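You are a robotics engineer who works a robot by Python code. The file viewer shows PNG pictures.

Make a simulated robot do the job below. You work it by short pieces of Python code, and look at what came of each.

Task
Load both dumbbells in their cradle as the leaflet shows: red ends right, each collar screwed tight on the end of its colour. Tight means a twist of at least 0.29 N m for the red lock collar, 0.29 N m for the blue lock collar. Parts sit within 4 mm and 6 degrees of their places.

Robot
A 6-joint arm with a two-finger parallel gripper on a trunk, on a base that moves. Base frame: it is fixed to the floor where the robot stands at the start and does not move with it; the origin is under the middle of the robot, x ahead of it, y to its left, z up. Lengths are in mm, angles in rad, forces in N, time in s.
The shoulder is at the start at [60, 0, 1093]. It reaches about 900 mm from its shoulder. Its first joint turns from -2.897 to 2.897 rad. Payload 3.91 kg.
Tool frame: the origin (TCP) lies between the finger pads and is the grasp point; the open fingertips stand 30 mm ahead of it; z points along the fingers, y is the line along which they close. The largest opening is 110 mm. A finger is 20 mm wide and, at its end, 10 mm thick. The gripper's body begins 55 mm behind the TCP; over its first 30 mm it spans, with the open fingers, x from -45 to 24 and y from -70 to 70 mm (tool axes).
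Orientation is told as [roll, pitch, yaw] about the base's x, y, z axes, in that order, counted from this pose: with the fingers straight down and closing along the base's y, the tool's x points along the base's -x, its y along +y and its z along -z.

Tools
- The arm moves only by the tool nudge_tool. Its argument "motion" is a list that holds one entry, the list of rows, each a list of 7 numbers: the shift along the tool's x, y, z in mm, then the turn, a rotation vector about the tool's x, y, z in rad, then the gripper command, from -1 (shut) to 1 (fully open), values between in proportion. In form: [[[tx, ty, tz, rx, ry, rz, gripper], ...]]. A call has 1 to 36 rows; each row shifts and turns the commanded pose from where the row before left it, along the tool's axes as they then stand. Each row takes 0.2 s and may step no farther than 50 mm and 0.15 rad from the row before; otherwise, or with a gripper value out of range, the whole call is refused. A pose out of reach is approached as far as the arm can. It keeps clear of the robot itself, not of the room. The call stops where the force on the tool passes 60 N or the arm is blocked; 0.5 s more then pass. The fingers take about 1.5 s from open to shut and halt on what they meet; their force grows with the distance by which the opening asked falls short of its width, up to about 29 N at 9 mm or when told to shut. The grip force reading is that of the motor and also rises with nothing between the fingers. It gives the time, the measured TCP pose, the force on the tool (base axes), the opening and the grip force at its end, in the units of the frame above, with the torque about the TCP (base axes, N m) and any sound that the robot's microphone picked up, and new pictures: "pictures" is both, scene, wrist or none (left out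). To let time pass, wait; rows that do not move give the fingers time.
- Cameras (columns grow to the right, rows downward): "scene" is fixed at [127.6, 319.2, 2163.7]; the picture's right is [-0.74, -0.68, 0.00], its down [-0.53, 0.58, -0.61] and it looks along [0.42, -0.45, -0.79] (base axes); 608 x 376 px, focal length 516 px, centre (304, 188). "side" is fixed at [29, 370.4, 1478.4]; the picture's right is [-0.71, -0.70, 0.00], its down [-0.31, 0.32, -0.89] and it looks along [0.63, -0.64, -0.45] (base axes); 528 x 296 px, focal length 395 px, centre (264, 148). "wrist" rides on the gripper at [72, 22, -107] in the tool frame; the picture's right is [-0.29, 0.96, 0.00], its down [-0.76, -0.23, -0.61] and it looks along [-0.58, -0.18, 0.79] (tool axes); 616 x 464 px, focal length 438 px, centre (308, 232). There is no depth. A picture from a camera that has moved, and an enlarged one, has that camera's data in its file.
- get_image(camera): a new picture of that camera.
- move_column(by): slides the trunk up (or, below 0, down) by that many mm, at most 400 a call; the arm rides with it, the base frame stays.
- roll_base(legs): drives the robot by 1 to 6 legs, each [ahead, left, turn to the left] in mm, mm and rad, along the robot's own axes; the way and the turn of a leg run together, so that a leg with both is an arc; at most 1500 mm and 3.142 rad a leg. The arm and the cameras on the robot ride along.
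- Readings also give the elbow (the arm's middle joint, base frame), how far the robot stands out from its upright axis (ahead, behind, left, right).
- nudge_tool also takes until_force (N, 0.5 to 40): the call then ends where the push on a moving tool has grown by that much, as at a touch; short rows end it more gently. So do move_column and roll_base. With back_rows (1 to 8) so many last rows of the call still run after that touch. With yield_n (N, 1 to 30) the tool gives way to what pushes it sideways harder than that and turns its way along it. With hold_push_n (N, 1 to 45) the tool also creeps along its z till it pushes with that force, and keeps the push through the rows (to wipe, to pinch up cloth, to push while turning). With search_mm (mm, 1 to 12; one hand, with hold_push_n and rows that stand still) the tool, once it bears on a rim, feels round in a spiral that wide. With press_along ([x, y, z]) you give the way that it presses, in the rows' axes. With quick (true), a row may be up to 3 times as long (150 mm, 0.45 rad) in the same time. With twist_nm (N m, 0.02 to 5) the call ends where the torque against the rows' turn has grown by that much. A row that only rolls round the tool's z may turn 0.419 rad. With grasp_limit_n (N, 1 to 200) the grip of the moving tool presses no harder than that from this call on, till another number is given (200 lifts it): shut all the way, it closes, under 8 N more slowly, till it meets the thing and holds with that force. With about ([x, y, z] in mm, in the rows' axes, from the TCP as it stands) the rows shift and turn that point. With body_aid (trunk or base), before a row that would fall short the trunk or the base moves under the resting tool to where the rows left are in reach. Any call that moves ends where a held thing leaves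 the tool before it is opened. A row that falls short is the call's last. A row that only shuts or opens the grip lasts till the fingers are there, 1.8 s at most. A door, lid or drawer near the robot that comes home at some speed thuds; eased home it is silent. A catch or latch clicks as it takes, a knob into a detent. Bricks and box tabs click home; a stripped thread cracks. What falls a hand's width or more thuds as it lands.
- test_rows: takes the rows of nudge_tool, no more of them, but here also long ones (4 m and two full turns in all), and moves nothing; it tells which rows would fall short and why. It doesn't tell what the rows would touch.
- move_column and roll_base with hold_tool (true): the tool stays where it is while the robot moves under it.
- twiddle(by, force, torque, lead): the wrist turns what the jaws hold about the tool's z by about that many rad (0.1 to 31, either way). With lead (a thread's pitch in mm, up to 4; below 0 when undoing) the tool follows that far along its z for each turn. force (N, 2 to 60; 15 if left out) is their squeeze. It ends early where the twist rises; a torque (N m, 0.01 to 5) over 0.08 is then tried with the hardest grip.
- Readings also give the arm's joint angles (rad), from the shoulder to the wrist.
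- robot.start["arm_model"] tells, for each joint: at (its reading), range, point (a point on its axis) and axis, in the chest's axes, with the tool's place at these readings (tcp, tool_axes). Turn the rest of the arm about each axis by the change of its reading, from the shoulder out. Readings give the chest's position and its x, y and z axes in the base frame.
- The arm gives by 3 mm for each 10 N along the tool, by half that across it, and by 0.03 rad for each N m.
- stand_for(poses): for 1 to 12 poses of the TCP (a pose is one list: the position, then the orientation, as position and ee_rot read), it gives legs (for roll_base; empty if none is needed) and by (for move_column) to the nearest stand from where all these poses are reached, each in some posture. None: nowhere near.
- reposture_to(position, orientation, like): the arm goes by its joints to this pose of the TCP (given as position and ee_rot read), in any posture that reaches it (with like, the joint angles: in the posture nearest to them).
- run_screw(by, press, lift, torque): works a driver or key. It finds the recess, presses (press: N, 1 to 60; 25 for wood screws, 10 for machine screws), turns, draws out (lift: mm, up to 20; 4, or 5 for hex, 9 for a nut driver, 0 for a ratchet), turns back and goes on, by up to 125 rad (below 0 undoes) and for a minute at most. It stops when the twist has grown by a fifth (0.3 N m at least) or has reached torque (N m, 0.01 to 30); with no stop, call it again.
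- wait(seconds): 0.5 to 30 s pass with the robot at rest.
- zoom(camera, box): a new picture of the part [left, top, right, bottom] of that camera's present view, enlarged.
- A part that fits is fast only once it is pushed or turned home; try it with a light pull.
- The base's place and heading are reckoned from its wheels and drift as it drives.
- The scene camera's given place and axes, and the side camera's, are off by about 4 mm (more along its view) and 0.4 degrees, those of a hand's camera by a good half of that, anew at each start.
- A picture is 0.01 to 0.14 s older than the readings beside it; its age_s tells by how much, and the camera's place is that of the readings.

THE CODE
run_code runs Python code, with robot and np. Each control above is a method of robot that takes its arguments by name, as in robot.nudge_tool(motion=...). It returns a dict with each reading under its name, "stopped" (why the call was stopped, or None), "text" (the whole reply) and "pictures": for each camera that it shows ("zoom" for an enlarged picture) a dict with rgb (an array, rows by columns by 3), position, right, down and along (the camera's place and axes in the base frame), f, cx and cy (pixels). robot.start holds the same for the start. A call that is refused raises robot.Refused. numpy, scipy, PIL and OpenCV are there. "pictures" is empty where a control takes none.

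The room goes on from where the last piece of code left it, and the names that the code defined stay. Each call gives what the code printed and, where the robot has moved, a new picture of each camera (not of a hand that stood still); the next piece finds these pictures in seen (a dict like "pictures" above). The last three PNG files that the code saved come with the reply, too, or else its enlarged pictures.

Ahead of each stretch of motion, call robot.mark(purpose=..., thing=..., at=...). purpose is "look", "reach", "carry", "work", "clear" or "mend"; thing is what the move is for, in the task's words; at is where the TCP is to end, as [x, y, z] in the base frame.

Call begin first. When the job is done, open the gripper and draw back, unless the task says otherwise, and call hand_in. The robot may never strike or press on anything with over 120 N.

Request:
begin()

```text
The code runs in /workdir/runs/start0.
time_s: 0.0
position: [158.1, -395.5, 1144.1]
ee_rot: [0.001, -0.002, 0.0]
force: [0.0, 0.2, -1.1]
moment: [0.02, 0.02, 0.01]
grip_width: 110.0
grasp_force: 0.0
joint angles: [1.286, 0.305, 0.0, 1.487, -0.01, 1.346, -1.285]
elbow: [83.7, -78.3, 1447.5]
trunk travel left (down, up): [-533.0, 57.0]
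robot x, y, heading: [-2.8, -0.0, 0.005]
stands out: [296.0, 299.0, 296.0, 465.0]
chest position: [-12.4, -7.5, 1098.0]
chest axes: [[0.9999, -0.0002, 0.0103], [0.0001, 1.0, 0.0067], [-0.0103, -0.0067, 0.9999]]
at 0 s; pictures: scene, wrist, side
```

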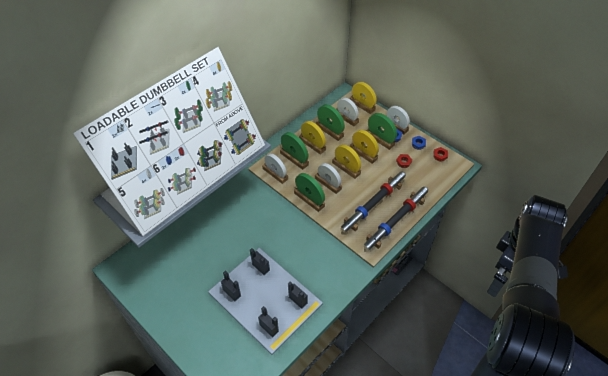

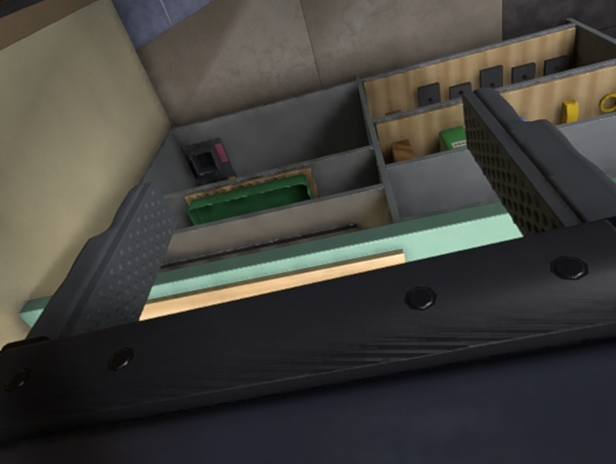

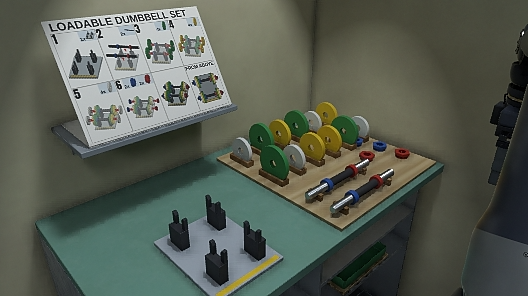

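```python
print(robot.start.keys())
print(robot.start['arm_model'])
from PIL import Image
def sv(p,name):
    Image.fromarray(p['rgb']).save(name)
r=robot.zoom(camera='side',box=[40,0,240,150]); print(r['text']); print(r['pictures']['zoom']['rgb'].shape)
r=robot.zoom(camera='scene',box=[65,40,280,245]); print(r['text'])
for k,v in robot.start['pictures'].items():
    print(k,{a:b for a,b in v.items() if a!='rgb'})
```

```text
dict_keys(['stopped', 'text', 'time_s', 'position', 'ee_rot', 'force', 'moment', 'grip_width', 'grasp_force', 'joint angles', 'elbow', 'trunk travel left (down, up)', 'robot x, y, heading', 'stands out', 'chest position', 'chest axes', 'pictures', 'arm_model'])
{'at': [1.28701, 0.30491, 0.0, 1.4872, -0.0103, 1.34547, -1.28509], 'range': [[-2.86234, 2.86234], [-1.46608, 2.05949], [0.0, 0.0], [0.03491, 2.6529], [-2.86234, 2.86234], [-2.00713, 2.00713], [-3.00197, 3.00197]], 'point': [[69.5, 6.2, -170.5], [71.2, 7.3, -4.9], [81.5, -23.5, 99.4], [97.4, -67.7, 351.6], [124.4, -162.4, 299.1], [186.3, -376.8, 249.7], [185.0, -377.7, 179.7]], 'axis': [[-0.0103, -0.0067, -0.9999], [0.9599, 0.2799, -0.0118], [0.0, 0.0, 0.0], [0.9599, 0.2799, -0.0118], [0.2709, -0.938, -0.216], [0.9592, 0.282, -0.0218], [-0.0188, -0.0133, -0.9997]], 'slides': [False, False, False, False, False, False, False], 'tcp': [182.5, -379.5, 44.8], 'tool_axes': [[-0.9998, -0.0002, 0.0188], [-0.0005, 0.9999, -0.0133], [-0.0188, -0.0133, -0.9997]]}
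1.97 times; it has an f, cx and cy of its own
(296, 528, 3)
1.83 times; it has an f, cx and cy of its own
scene {'position': array([ 127.6,  319.2, 2163.7]), 'right': array([-0.7373, -0.6755,  0.    ]), 'down': array([-0.5329,  0.5817, -0.6145]), 'along': array([ 0.4151, -0.4531, -0.7889]), 'f': 516.5, 'cx': 304.0, 'cy': 188.0, 'age_s': 0.066}
wrist {'position': array([  86.5, -375. , 1250.6]), 'right': array([ 2.911e-01,  9.567e-01, -1.000e-04]), 'down': array([ 0.7584, -0.2308,  0.6096]), 'along': array([ 0.5832, -0.1775, -0.7927]), 'f': 438.5, 'cx': 308.0, 'cy': 232.0, 'age_s': 0.064}
side {'position': array([  29. ,  370.4, 1478.4]), 'right': array([-0.7105, -0.7037,  0.    ]), 'down': array([-0.3144,  0.3175, -0.8946]), 'along': array([ 0.6296, -0.6356, -0.4468]), 'f': 395.4, 'cx': 264.0, 'cy': 148.0, 'age_s': 0.067}
at 0 s; pictures: 002_zoom.png, 003_zoom.png
```

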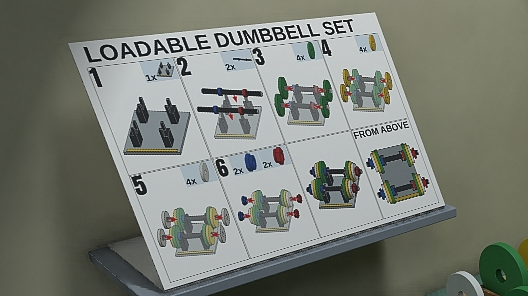

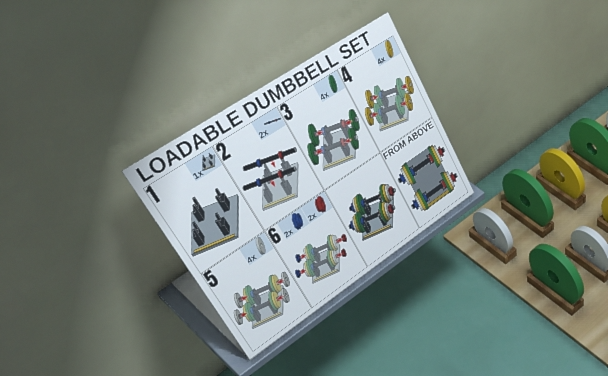

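```python
def Z(cam,box,name=None,up=1):
    r=robot.zoom(camera=cam,box=list(box)); p=r['pictures']['zoom']
    if name:
        im=Image.fromarray(p['rgb'])
        if up!=1: im=im.resize((int(im.width*up),int(im.height*up)),Image.LANCZOS)
        im.save(name)
    return p
Z('side',[60,25,148,75],'a.png',2);Z('side',[130,15,218,65],'b.png',2);Z('side',[150,58,238,108],'c.png',2)
```

```text
at 0 s; pictures: a.png, b.png, c.png
```

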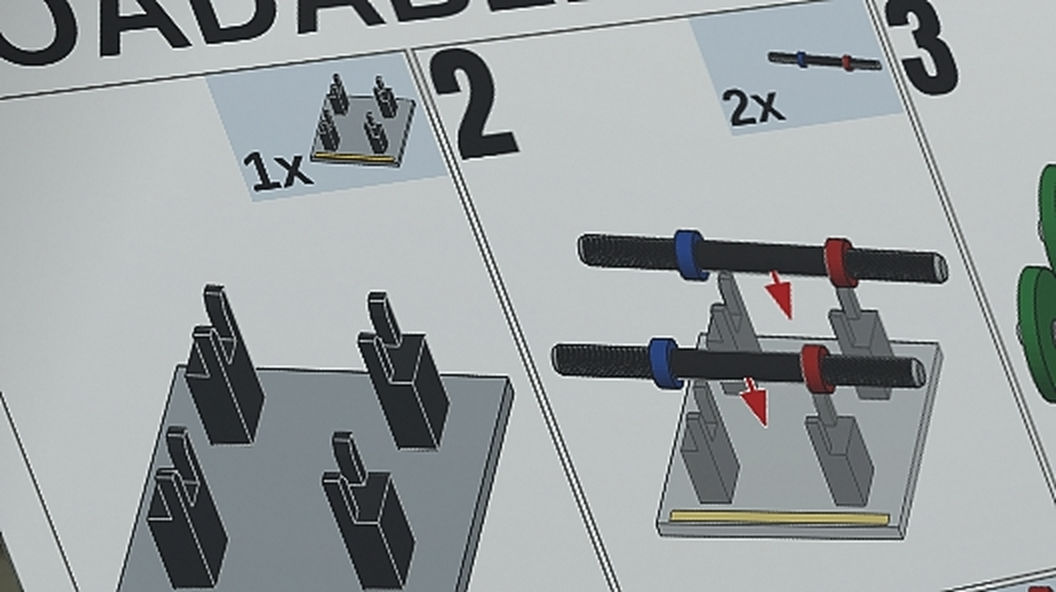

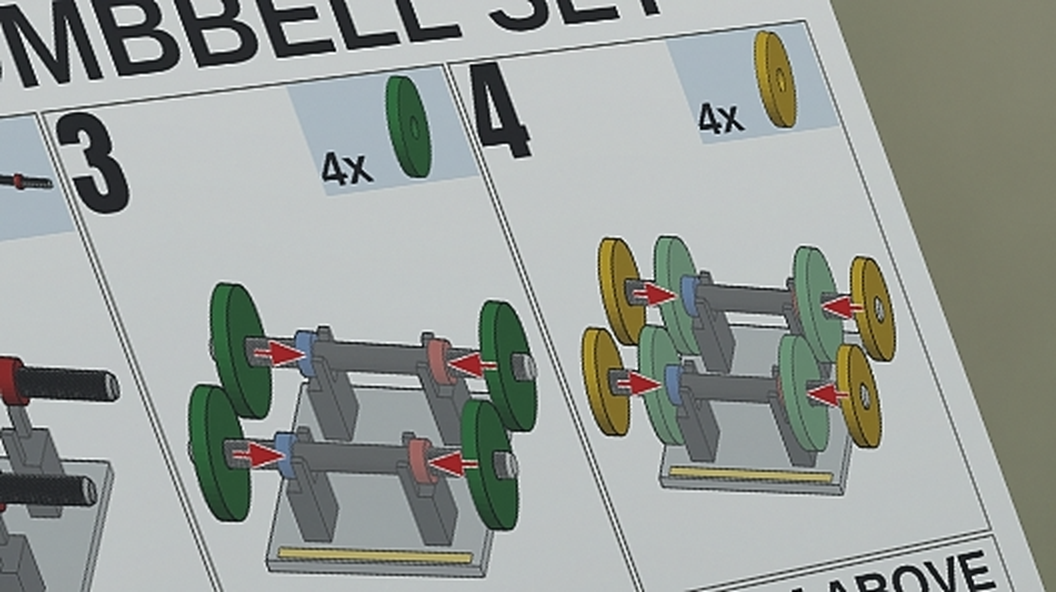

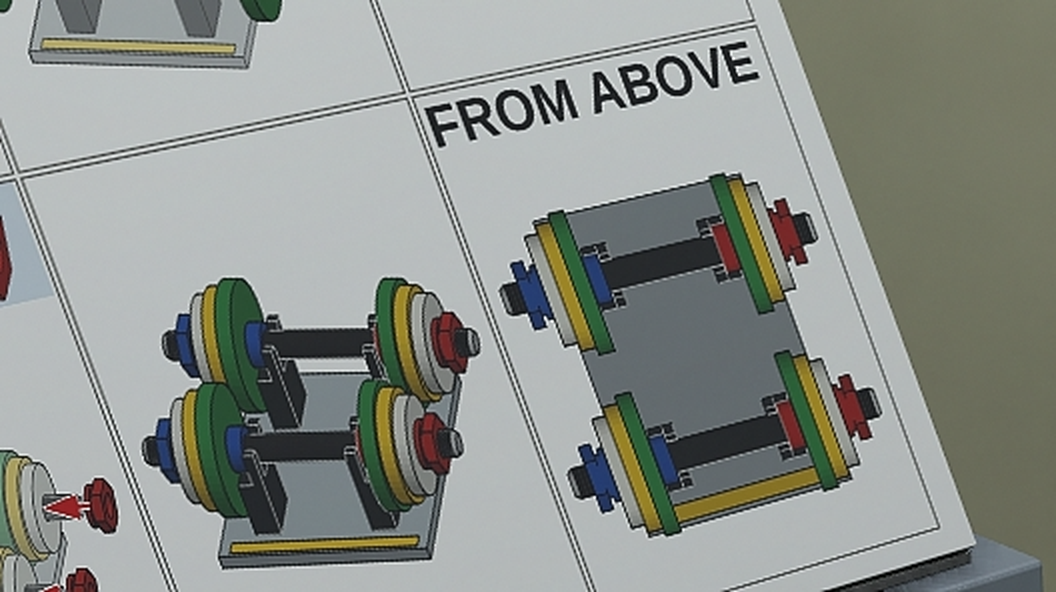

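```python
Z('side',[80,75,168,125],'a.png',2);Z('side',[220,90,450,235],'b.png',2);Z('scene',[245,70,490,270],'c.png',2)
```

```text
at 0 s; pictures: a.png, b.png, c.png
```

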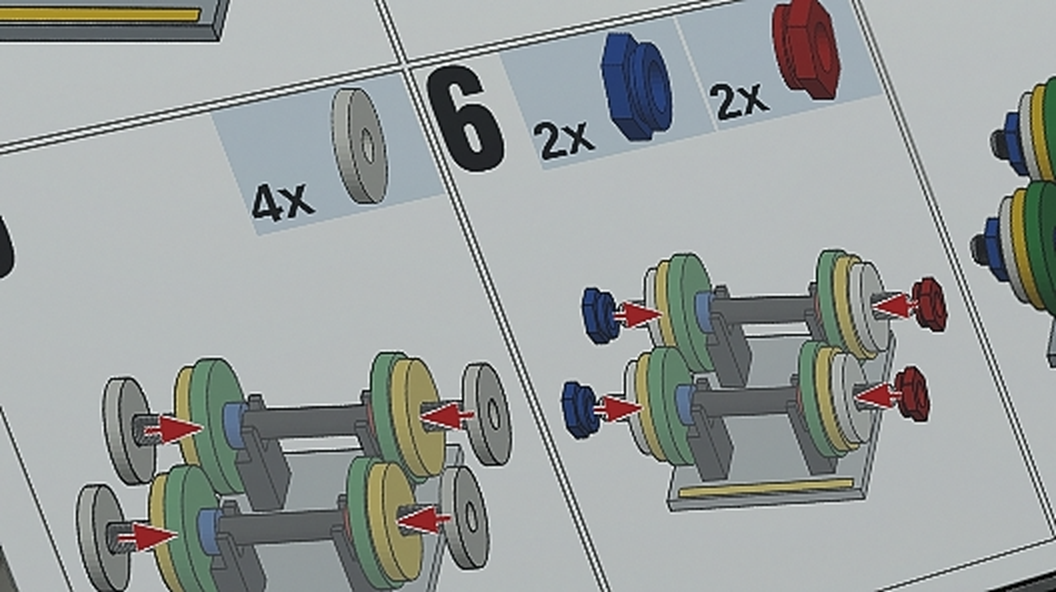

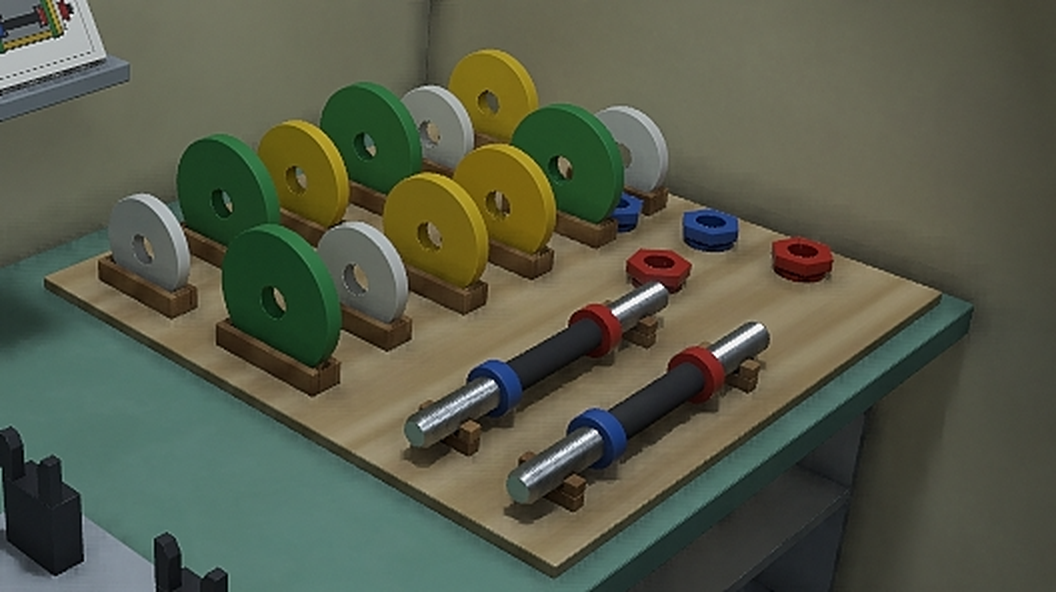

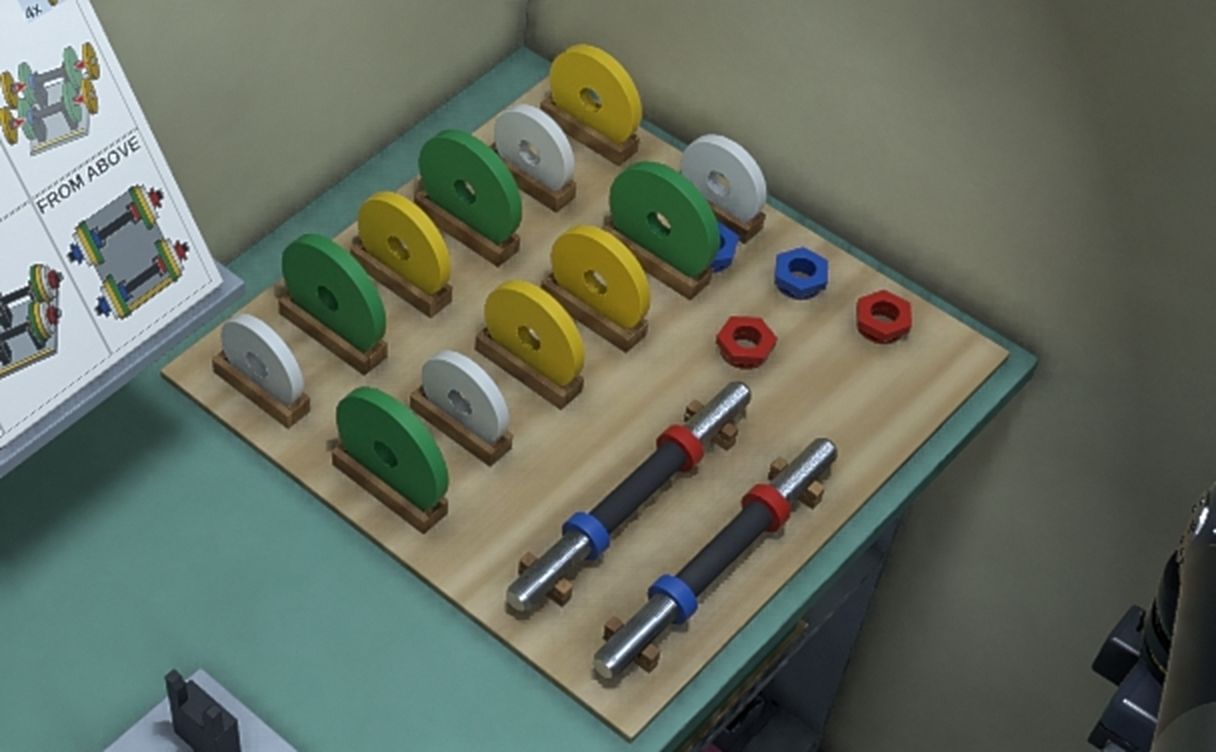

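```python
P={}
P['sc_cr']=Z('scene',[195,235,335,360],'a.png',2);P['sd_cr']=Z('side',[140,185,295,296],'b.png',2)
P['sd_col']=Z('side',[340,125,428,175],'c.png',2)
for k in P: print(k,{a:b for a,b in P[k].items() if a!='rgb'})
```

```text
sc_cr {'position': array([ 127.6,  319.2, 2163.7]), 'right': array([-0.7373, -0.6755,  0.    ]), 'down': array([-0.5329,  0.5817, -0.6145]), 'along': array([ 0.4151, -0.4531, -0.7889]), 'f': 1553.7, 'cx': 421.3, 'cy': -141.4, 'age_s': 0.066}
sd_cr {'position': array([  29. ,  370.4, 1478.4]), 'right': array([-0.7105, -0.7037,  0.    ]), 'down': array([-0.3144,  0.3175, -0.8946]), 'along': array([ 0.6296, -0.6356, -0.4468]), 'f': 1054.5, 'cx': 388.0, 'cy': -98.7, 'age_s': 0.067}
sd_col {'position': array([  29. ,  370.4, 1478.4]), 'right': array([-0.7105, -0.7037,  0.    ]), 'down': array([-0.3144,  0.3175, -0.8946]), 'along': array([ 0.6296, -0.6356, -0.4468]), 'f': 2340.9, 'cx': -446.4, 'cy': 136.2, 'age_s': 0.067}
at 0 s; pictures: a.png, b.png, c.png
```

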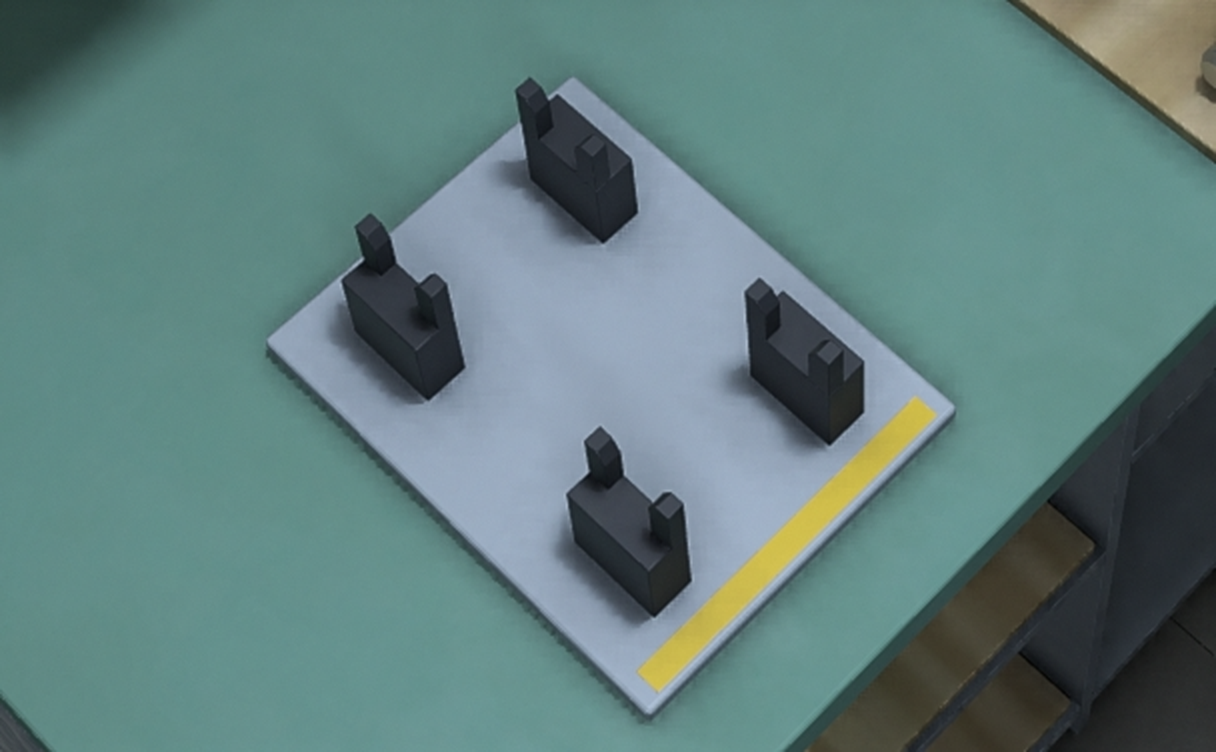

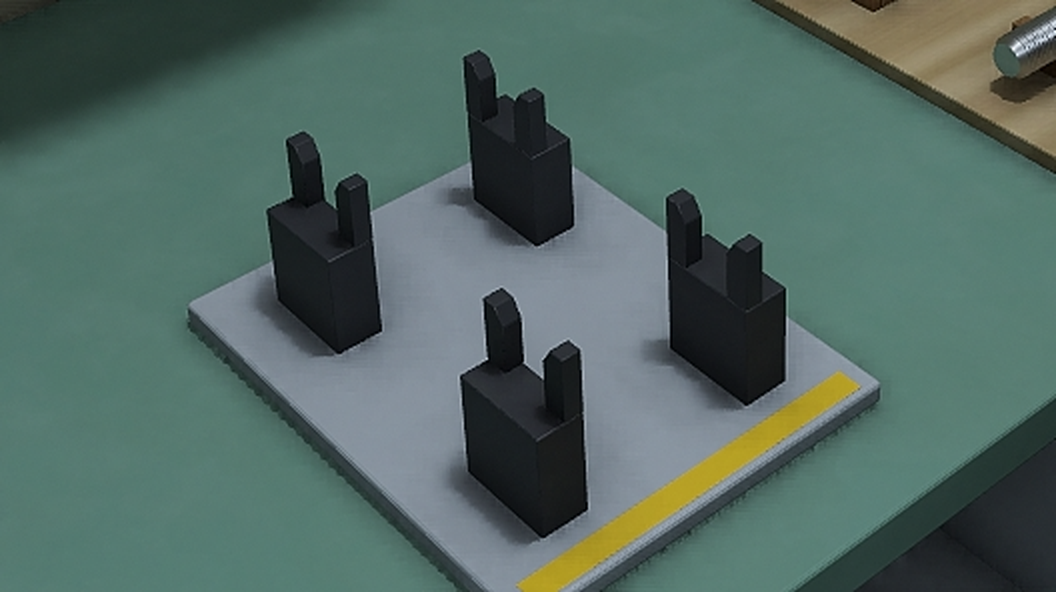

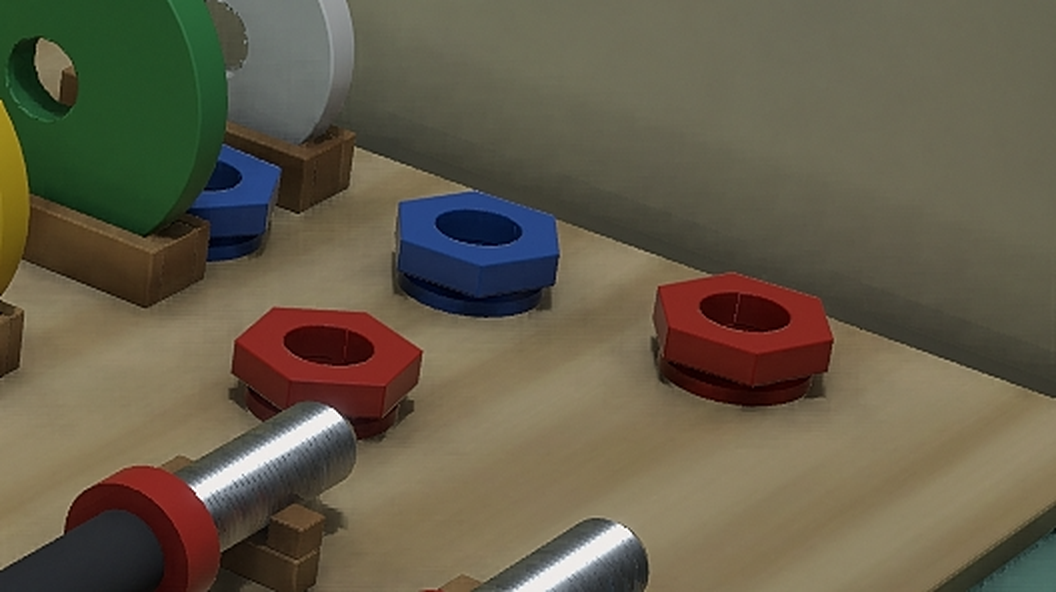

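```python
np.set_printoptions(precision=1,suppress=True,linewidth=150)
def ray(p,u,v):
    d=np.array(p['along'])+np.array(p['right'])*(u-p['cx'])/p['f']+np.array(p['down'])*(v-p['cy'])/p['f']
    return np.array(p['position'],float),d/np.linalg.norm(d)
def tri(*obs):
    A=np.zeros((3,3));b=np.zeros(3);R=[]
    for p,u,v in obs:
        o,d=ray(p,u,v);M=np.eye(3)-np.outer(d,d);A+=M;b+=M@o;R.append((o,M))
    x=np.linalg.solve(A,b)
    return x,[float(np.round(np.linalg.norm(M@(x-o)),1)) for o,M in R]
def onz(p,u,v,z):
    o,d=ray(p,u,v);return o+d*(z-o[2])/d[2]
def proj(p,x):
    d=np.array(x,float)-p['position'];z=d@p['along']
    return np.stack([p['cx']+p['f']*(d@p['right'])/z,p['cy']+p['f']*(d@p['down'])/z],-1)
pairs={'plate far-left':((267,341),(189,304)),'plate near-right':((955,408),(880,384)),
'FL bottom':((428,400),(339,353)),'FR bottom':((604,242),(538,245)),'NL bottom':((654,617),(543,538)),'NR bottom':((829,445),(747,405)),
'FL top':((418,346),(331,262)),'NL top':((650,570),(539,441)),'NR toprt':((864,361),(786,287)),'FR toprt':((632,161),(570,138)),
'NL topleft':((567,494),(461,377)),'FL topleft':((342,279),(267,210)),
'NL near prong':((668,498),(565,347)),'NL far prong':((599,433),(498,295)),'stripe R':((937,413),(861,385))}
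for k,(a,b) in pairs.items():
    print(k,*tri((P['sc_cr'],a[0]/2,a[1]/2),(P['sd_cr'],b[0]/2,b[1]/2)))
P['sc_tr']=Z('scene',[245,70,490,270]);P['sd_tr']=Z('side',[220,90,450,235])
pairs={'tray near-left':((632,738),(555,569)),'tray far-left':((162,372),(45,278)),'tray near-right':((1008,353),(941,294)),'table corner':((1037,358),(974,307)),
'bar1 blue end':((604,669),(519,486)),'bar2 blue end':((517,600),(416,432)),
'red1':((884,310),(802,252)),'red2':((746,335),(659,263)),'blue1':((802,266),(711,219)),
'G1':((386,453),(273,301)),'W1':((460,401),(356,279)),'Y1':((528,337),(429,236)),'Y2':((595,281),(497,204)),'G2':((658,223),(560,168)),
'W2':((254,364),(142,248)),'G3':((328,296),(222,203)),'Y3':((398,247),(296,179)),'G4':((464,191),(365,146)),'W3':((529,153),(430,134)),'Y4':((590,98),(488,101))}
for k,(a,b) in pairs.items():
    print(k,*tri((P['sc_tr'],a[0]/2,a[1]/2),(P['sd_tr'],b[0]/2,b[1]/2)))
```

```text
plate far-left [783.    6.7 818.1] [1.1, 1.1]
plate near-right [ 522.  -192.6  807. ] [1.8, 1.8]
FL bottom [704.8 -24.3 817.1] [0.9, 0.9]
FR bottom [ 703.3 -140.   815. ] [1.8, 1.8]
NL bottom [554.3 -21.6 812.7] [0.4, 0.4]
NR bottom [ 552.3 -137.1  810.9] [1.5, 1.5]
FL top [706.1 -26.6 867.7] [0.9, 0.9]
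NL top [553.7 -22.2 865.8] [0.5, 0.5]
NR toprt [ 550.9 -160.   865.5] [1.9, 1.9]
FR toprt [ 700.1 -160.9  870.4] [2.1, 2.1]
NL topleft [605.  -22.2 867. ] [0.7, 0.7]
FL topleft [755.7 -25.3 870.7] [1.1, 1.1]
NL near prong [559.8 -42.4 898.4] [1.0, 1.0]
NL far prong [603.  -42.9 899.6] [0.6, 0.6]
stripe R [ 526.  -184.   809.4] [1.8, 1.8]
tray near-left [ 487.3 -386.9  802.3] [2.9, 2.9]
tray far-left [1027.9 -392.1  816.2] [4.4, 4.4]
tray near-right [ 474.2 -943.8  800.6] [8.2, 8.2]
table corner [ 454.4 -971.8  784.4] [9.0, 9.0]
bar1 blue end [ 531.6 -402.4  839.1] [3.4, 3.4]
bar2 blue end [ 625.4 -407.7  836.4] [3.5, 3.5]
red1 [ 581.8 -893.1  821.3] [7.6, 7.6]
red2 [ 657.6 -779.5  824.1] [7.0, 7.0]
blue1 [ 666.9 -881.4  828.9] [7.5, 7.5]
G1 [ 786.6 -427.   873.3] [4.1, 4.1]
W1 [ 784.8 -522.3  857.3] [5.1, 5.1]
Y1 [ 783.8 -614.1  864.6] [5.9, 5.9]
Y2 [ 782.  -707.5  864. ] [6.1, 6.1]
G2 [ 780.3 -799.4  870.4] [7.0, 7.0]
W2 [ 943.  -429.4  862.5] [5.5, 5.5]
G3 [ 944.2 -525.6  871.8] [5.5, 5.5]
Y3 [ 941.2 -617.   866.3] [6.0, 6.0]
G4 [ 939.8 -709.8  871.2] [7.2, 7.2]
W3 [ 935.8 -802.9  856.9] [7.8, 7.8]
Y4 [ 935.3 -895.7  865.8] [8.0, 8.0]
at 0 s; pictures: 013_zoom.png, 014_zoom.png
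```

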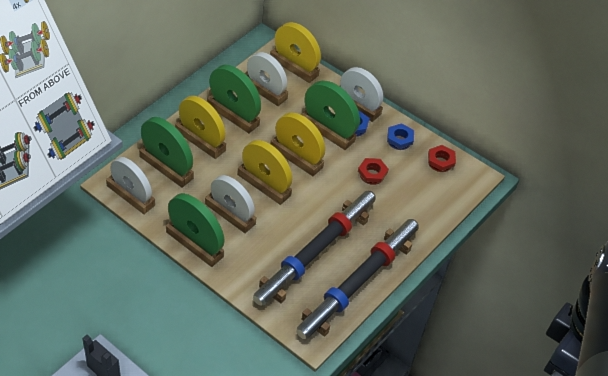

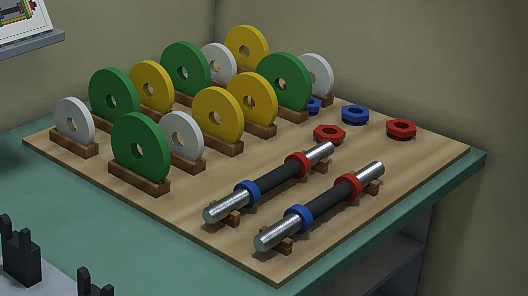

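```python
import time
P['sd_bar']=Z('side',[295,170,383,220],'a.png',2)
P['sd_bar2']=Z('side',[330,152,418,202],'b.png',2)
P['sc_bar']=Z('scene',[335,165,436,260],'c.png',2)
print(*tri((robot.start['pictures']['scene'],137,243),(robot.start['pictures']['side'],82,152)))
print(*tri((robot.start['pictures']['scene'],270,146),(robot.start['pictures']['side'],237,106)))
print(*tri((robot.start['pictures']['scene'],93,200),(robot.start['pictures']['side'],50,128)))
print(*tri((robot.start['pictures']['scene'],93,270),(robot.start['pictures']['side'],35,222)))
print(*tri((P['sc_tr'],526/2,47/2),(P['sd_tr'],428/2,88/2)))
print(*tri((P['sc_tr'],718/2,183/2),(P['sd_tr'],620/2,157/2)))
import sys,scipy,cv2;print(sys.version,scipy.__version__,cv2.__version__)
```

```text
[ 893.4   94.1 1065.7] [3.2, 3.2]
[ 882.5 -367.3 1058.1] [5.7, 5.7]
[1089.8   93.5 1065.1] [2.0, 2.0]
[1087.2  189.6  816.8] [0.8, 0.8]
[1049.6 -940.6  836.2] [9.6, 9.6]
[ 778.6 -897.7  851.4] [8.4, 8.4]
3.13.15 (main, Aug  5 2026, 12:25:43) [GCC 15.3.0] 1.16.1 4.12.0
at 0 s; pictures: a.png, b.png, c.png
```

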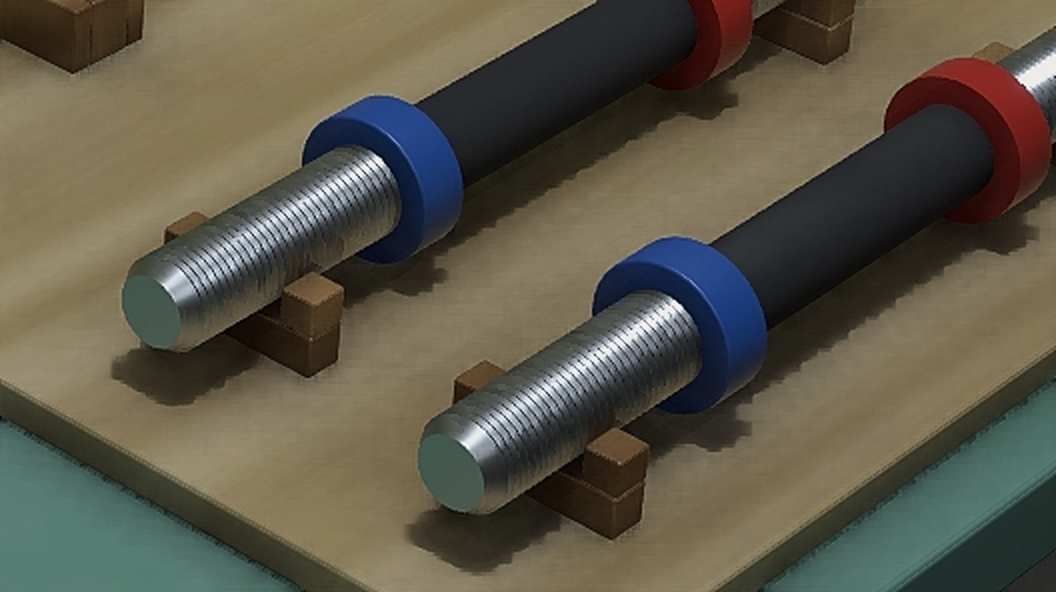

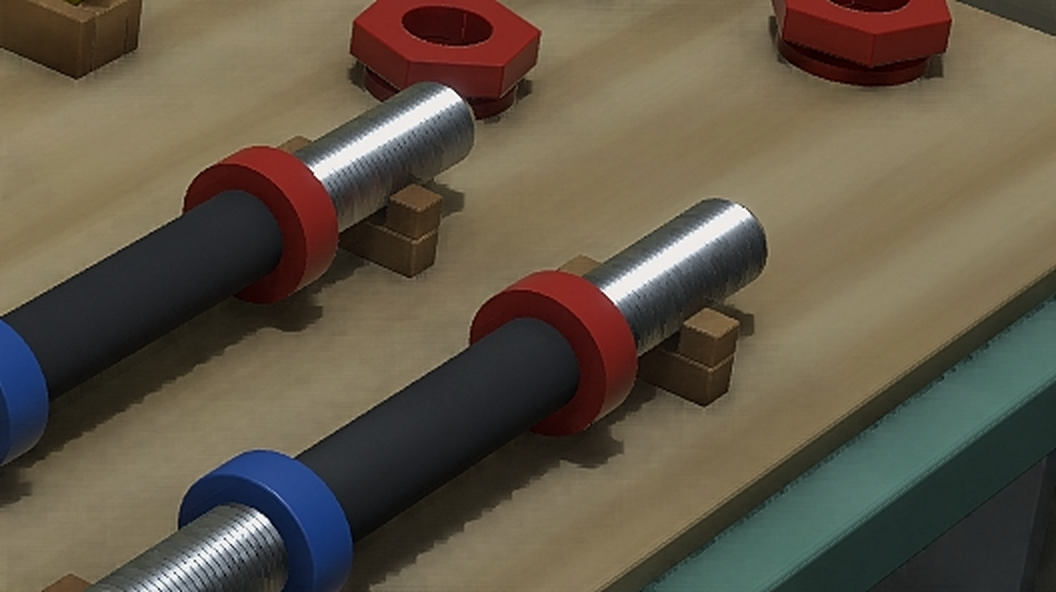

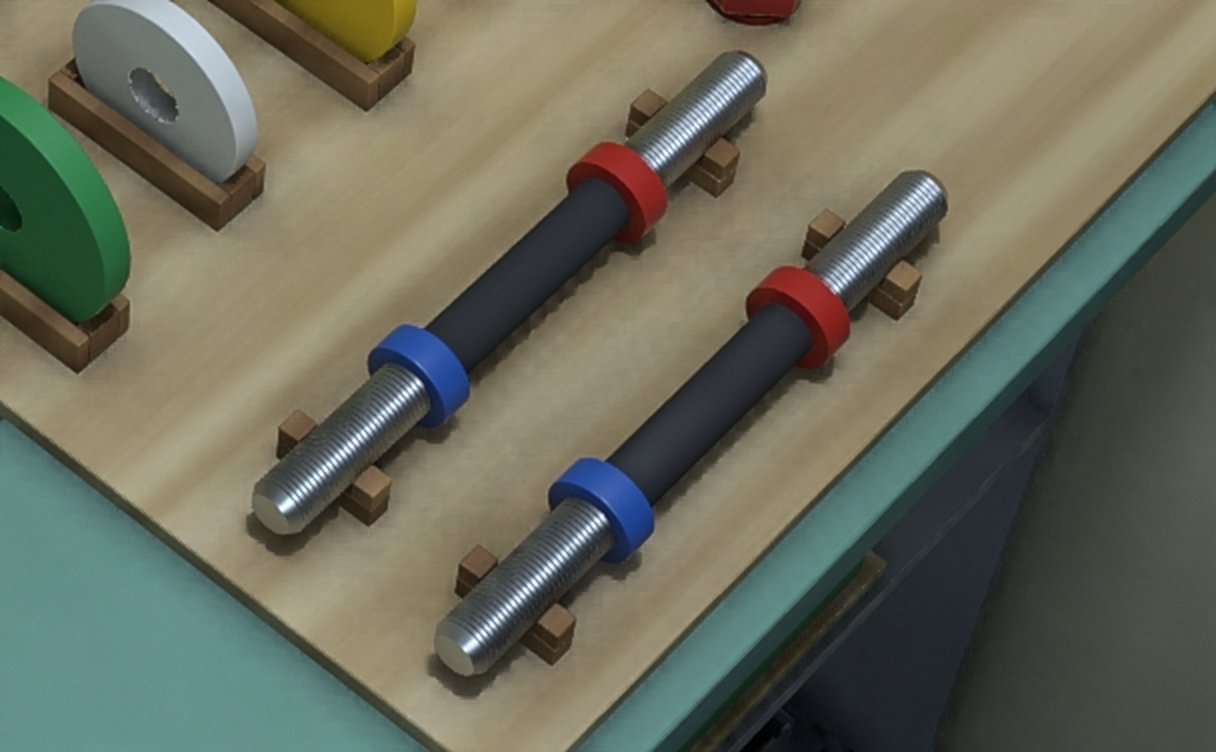

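```python
from scipy.spatial.transform import Rotation as Rot
from scipy.optimize import least_squares
from scipy import ndimage as ndi
import pickle,os
def mosaic(cam,box,k=5.0):
    "stitched enlargement of box at k times; returns picture dict"
    W,H={'scene':(608,376),'side':(528,296),'wrist':(616,464)}[cam]
    w,h=int(W/k),int(H/k)
    l,t,r_,b=box; r_=min(r_,W); b=min(b,H); l=max(l,0); t=max(t,0)
    xs=[min(x,W-w) for x in range(l,max(r_-6,l+1),w-6)]; ys=[min(y,H-h) for y in range(t,max(b-6,t+1),h-6)]
    base=robot.get_image(camera=cam)['pictures'][cam]
    f=base['f']*k; cx=(base['cx']-l)*k; cy=(base['cy']-t)*k
    out=np.zeros((int((b-t)*k),int((r_-l)*k),3),np.float32); wt=np.zeros(out.shape[:2],np.float32)
    for x in xs:
        for y in ys:
            p=robot.zoom(camera=cam,box=[x,y,x+w,y+h])['pictures']['zoom']
            s=f/p['f']
            # pixel centres at +0.5
            M=np.array([[s,0,cx-s*p['cx']+0.5*s-0.5],[0,s,cy-s*p['cy']+0.5*s-0.5]])
            m=np.zeros(p['rgb'].shape[:2],np.float32); m[4:-4,4:-4]=1; m=cv2.GaussianBlur(m,(0,0),2)+1e-4
            a=cv2.warpAffine(p['rgb'].astype(np.float32),M,out.shape[1::-1],flags=cv2.INTER_CUBIC,borderMode=cv2.BORDER_REPLICATE)
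            mm=cv2.warpAffine(m,M,out.shape[1::-1])
            out+=a*mm[...,None]; wt+=mm
    rgb=np.clip(out/np.maximum(wt,1e-6)[...,None],0,255).astype(np.uint8)
    return dict(rgb=rgb,position=base['position'],right=base['right'],down=base['down'],along=base['along'],f=f,cx=cx,cy=cy)
t0=time.time()
M0={'scene':mosaic('scene',[190,70,490,360]),'side':mosaic('side',[140,90,450,296])}
print(time.time()-t0)
sv(M0['scene'],'a.png');sv(M0['side'],'b.png')
AM=robot.start['arm_model']
Rc0=np.array(robot.start['chest axes']).T; pc0=np.array(robot.start['chest position'])
b0=np.array(robot.start['robot x, y, heading'])
def Rz(a): return Rot.from_rotvec([0,0,a]).as_matrix()
def Rx(a): return Rot.from_rotvec([a,0,0]).as_matrix()
def Ry(a): return Rot.from_rotvec([0,a,0]).as_matrix()
# model in robot axes
def toRob(p): return Rz(-b0[2])@(Rc0@np.array(p)+pc0-[b0[0],b0[1],0])
PT=[toRob(p) for p in AM['point']]; AX=[Rz(-b0[2])@Rc0@np.array(a) for a in AM['axis']]
TCP0=toRob(AM['tcp']); RT0=Rz(-b0[2])@Rc0@np.array(AM['tool_axes']).T
Q0=np.array(AM['at']); RNG=np.array(AM['range']); JI=[0,1,3,4,5,6]
def fk(q,base=(0,0,0,0),pts=False):
    R=np.eye(3);t=np.zeros(3);L=[]
    for i in JI:
        L.append(R@PT[i]+t)
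        Ri=Rot.from_rotvec(AX[i]/np.linalg.norm(AX[i])*(q[i]-Q0[i])).as_matrix()
        t=t+R@(PT[i]-Ri@PT[i]);R=R@Ri
    B=Rz(base[2]);o=np.array([base[0],base[1],base[3]])
    if pts: return [B@p+o for p in L]
    return B@(R@TCP0+t)+o,B@R@RT0
def ik(p,R,base,q0):
    def f(x):
        q=np.zeros(7);q[JI]=x;a,b=fk(q,base)
        return np.r_[(a-p)/200,Rot.from_matrix(b@R.T).as_rotvec()]
    x0=np.clip(np.array(q0)[JI],RNG[JI,0]+1e-4,RNG[JI,1]-1e-4)
    s=least_squares(f,x0,bounds=(RNG[JI,0],RNG[JI,1]))
    q=np.zeros(7);q[JI]=s.x
    return q,np.linalg.norm(s.fun)*200
RD=np.diag([-1.,1,-1])
def Rof(e): return Rot.from_euler('xyz',e).as_matrix()@RD
def Eof(R): return Rot.from_matrix(R@RD.T).as_euler('xyz')
print(fk(robot.start['joint angles'],(*b0,0)),PT)
```

```text
26.82514262199402
(array([ 170. , -387.2, 1142.2]), array([[-1., -0., -0.],
       [-0.,  1., -0.],
       [ 0., -0., -1.]])) [array([ 61.6,  -0.5, 928.3]), array([  61.6,   -0.5, 1093.9]), array([  70.7,  -32. , 1198.1]), array([  83.8,  -78. , 1450.1]), array([ 110.8, -172.5, 1397.3]), array([ 172.1, -386.9, 1347.1]), array([ 171.6, -387.3, 1277.1])]
at 0 s; pictures: a.png, b.png
```

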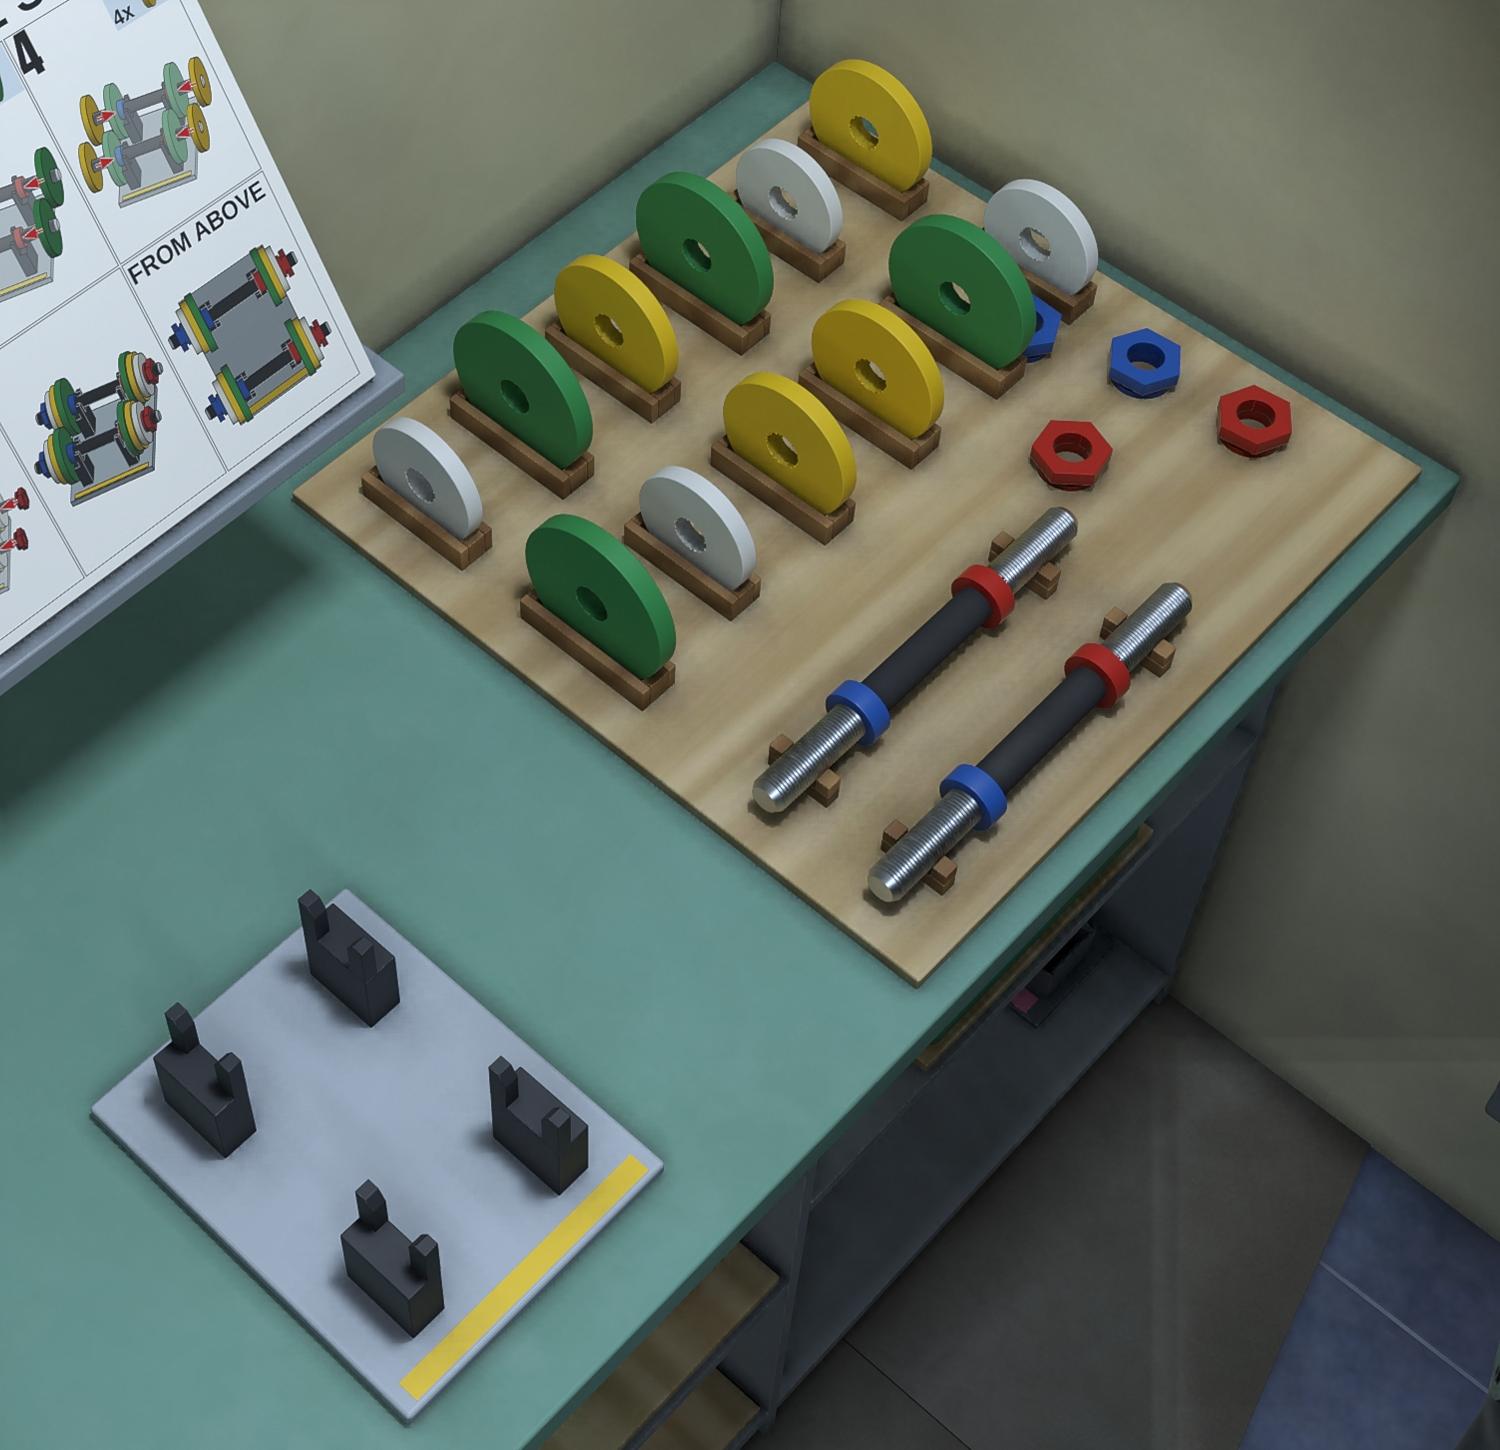

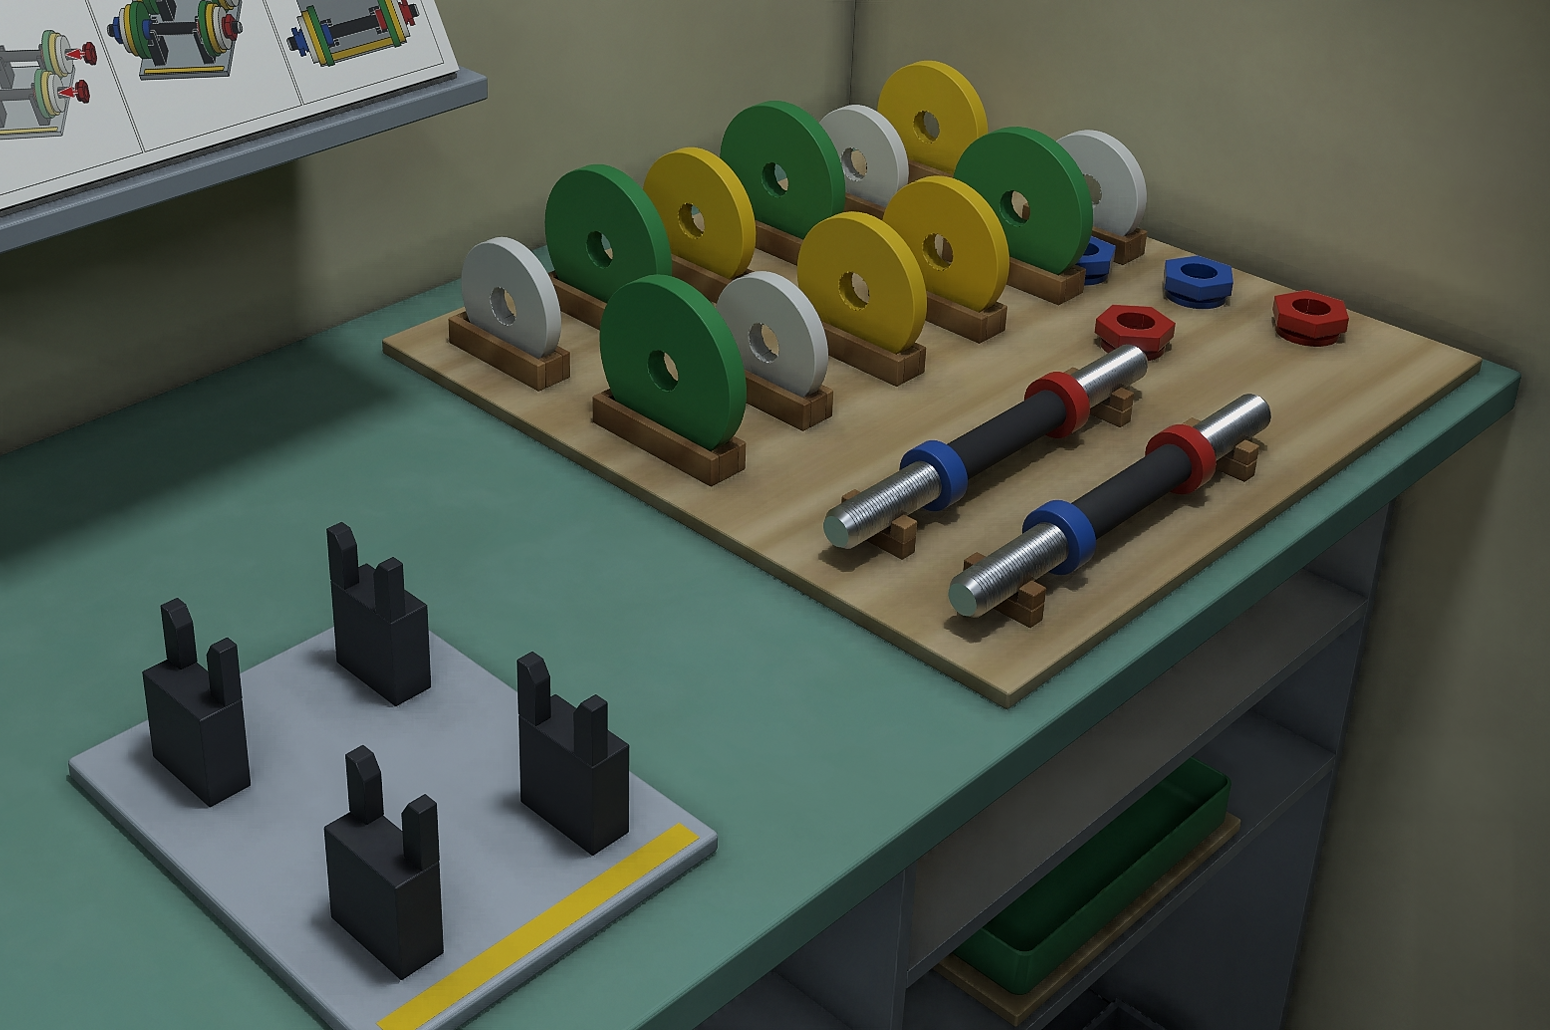

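```python
pickle.dump(M0,open('M0.pkl','wb'))
def adj(p,d):
    "picture with its camera corrected: d[:3] shift, d[3:] rotation (base axes)"
    R=Rot.from_rotvec(d[3:6]).as_matrix(); q=dict(p)
    A=np.stack([p['right'],p['down'],p['along']],1); U,_,Vt=np.linalg.svd(A); A=R@U@Vt
    q['position']=np.array(p['position'])+d[:3]; q['right'],q['down'],q['along']=A.T
    return q
OB={ # name:(scene,side,level)
'cFL':((90,1109),(68,762),'cr'),'cFR':((346,889),None,'cr'),'cNR':((664,1164),(718,836),'cr'),'cNL':((408,1419),None,'cr'),
'pFL':((225,1157),(211,805),'cr'),'pFR':((370,1026),(396,705),'cr'),'pNL':((412,1337),(402,980),'cr'),'pNR':((559,1193),(594,854),'cr'),
'tFL':((292,494),(383,339),'tr'),'tNL':((918,982),(1010,697),'tr'),'tNR':((1421,469),(1481,359),'tr'),
'TNR':((1460,478),(1520,374),'tb'),'TFR':((777,62),None,'tb'),
'hG1':((643,709),(711,486),'tr'),'hW1':((733,617),(809,429),'tr'),'hY1':((825,543),(898,385),'tr'),'hY2':((912,467),(983,342),'tr'),'hG2':((999,397),(1060,303),'tr'),'hW4':((1074,321),(1125,263),'tr'),'hW2':((466,569),(543,390),'tr'),
'shelf':((405,374),(488,77),'sh')}
names=list(OB);lv=['cr','tr','tb','sh']
def unpack(x):
    return x[:6],x[6:12],dict(zip(lv,x[12:16])),x[16:].reshape(-1,2)
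def res(x):
    a,b,zz,xy=unpack(x);A=adj(M0['scene'],a);B=adj(M0['side'],b);r=[]
    for n,p in zip(names,xy):
        s,t,l=OB[n];X=np.r_[p,zz[l]]
        r+=list((proj(A,X)-s)/1.2)
        if t: r+=list((proj(B,X)-t)/1.2)
    r+=list(a[:3]/4)+list(b[:3]/4)+list(a[3:]/0.006)+list(b[3:]/0.006)
    return np.array(r)
x0=np.r_[np.zeros(12),812,808,800,1060,np.concatenate([onz(M0['scene'],*OB[n][0],{'sh':1060}.get(OB[n][2],808))[:2] for n in names])]
s=least_squares(res,x0,x_scale='jac');a,b,zz,xy=unpack(s.x)
print(a[:3],np.degrees(a[3:]).round(2).tolist(),b[:3],np.degrees(b[3:]).round(2).tolist(),zz,np.sqrt(np.mean(s.fun**2)))
for n,p in zip(names,xy):print(n,p)
print(s.fun)
DC={'scene':a,'side':b}
```

```text
[-2.   1.4  0.4] [0.2, 0.13, -0.38] [ 2.  -1.4 -0.4] [-0.16, 0.41, 0.38] {'cr': np.float64(819.8636758744981), 'tr': np.float64(817.9811484537072), 'tb': np.float64(805.3632524904133), 'sh': np.float64(1058.596198072453)} 0.48860002588110596
cFL [774.6  11.8]
cFR [ 769.9 -189. ]
cNR [ 510.2 -181.6]
cNL [515.7  17.9]
pFL [696.8 -20.2]
pFR [ 694.  -133.1]
pNL [545.3 -15.6]
pNR [ 542.5 -129.9]
tFL [1018.5 -384.9]
tNL [ 475.  -370.7]
tNR [ 462.  -916.8]
TNR [ 441.2 -939.3]
TFR [1061.9 -957.2]
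hG1 [ 725.3 -409.8]
hW1 [ 728.7 -505.4]
hY1 [ 723.5 -593.7]
hY2 [ 720.5 -686. ]
hG2 [ 715.7 -777.1]
hW4 [ 719.5 -871.6]
hW2 [ 886.5 -416.7]
shelf [ 875.5 -365.1]
[-0.2  0.8  0.2 -0.9  0.   0.  -0.4  0.7  0.4 -0.8  0.  -0.  -0.2 -0.8  0.1  0.9  0.  -0.2 -0.   0.2  0.1 -0.2 -0.1  0.2 -0.  -0.3  0.   0.3  0.3
 -0.2 -0.3  0.3  0.4  0.4 -0.3 -0.5 -0.   0.1  0.  -0.2 -0.2 -0.1  0.2  0.   0.   0.  -0.6 -0.   0.6  0.1  1.3 -0.  -1.3 -0.   0.4 -0.2 -0.4  0.3
  1.1  0.  -1.1  0.1 -0.5 -0.2  0.5  0.4 -1.   0.   1.1 -0.2 -0.  -0.   0.   0.1 -0.2  0.   0.2 -0.  -0.5  0.4  0.1  0.5 -0.4 -0.1  0.6  0.4 -1.1
 -0.5  1.2  1.1]
at 0 s; pictures: none, as the robot has not moved
```

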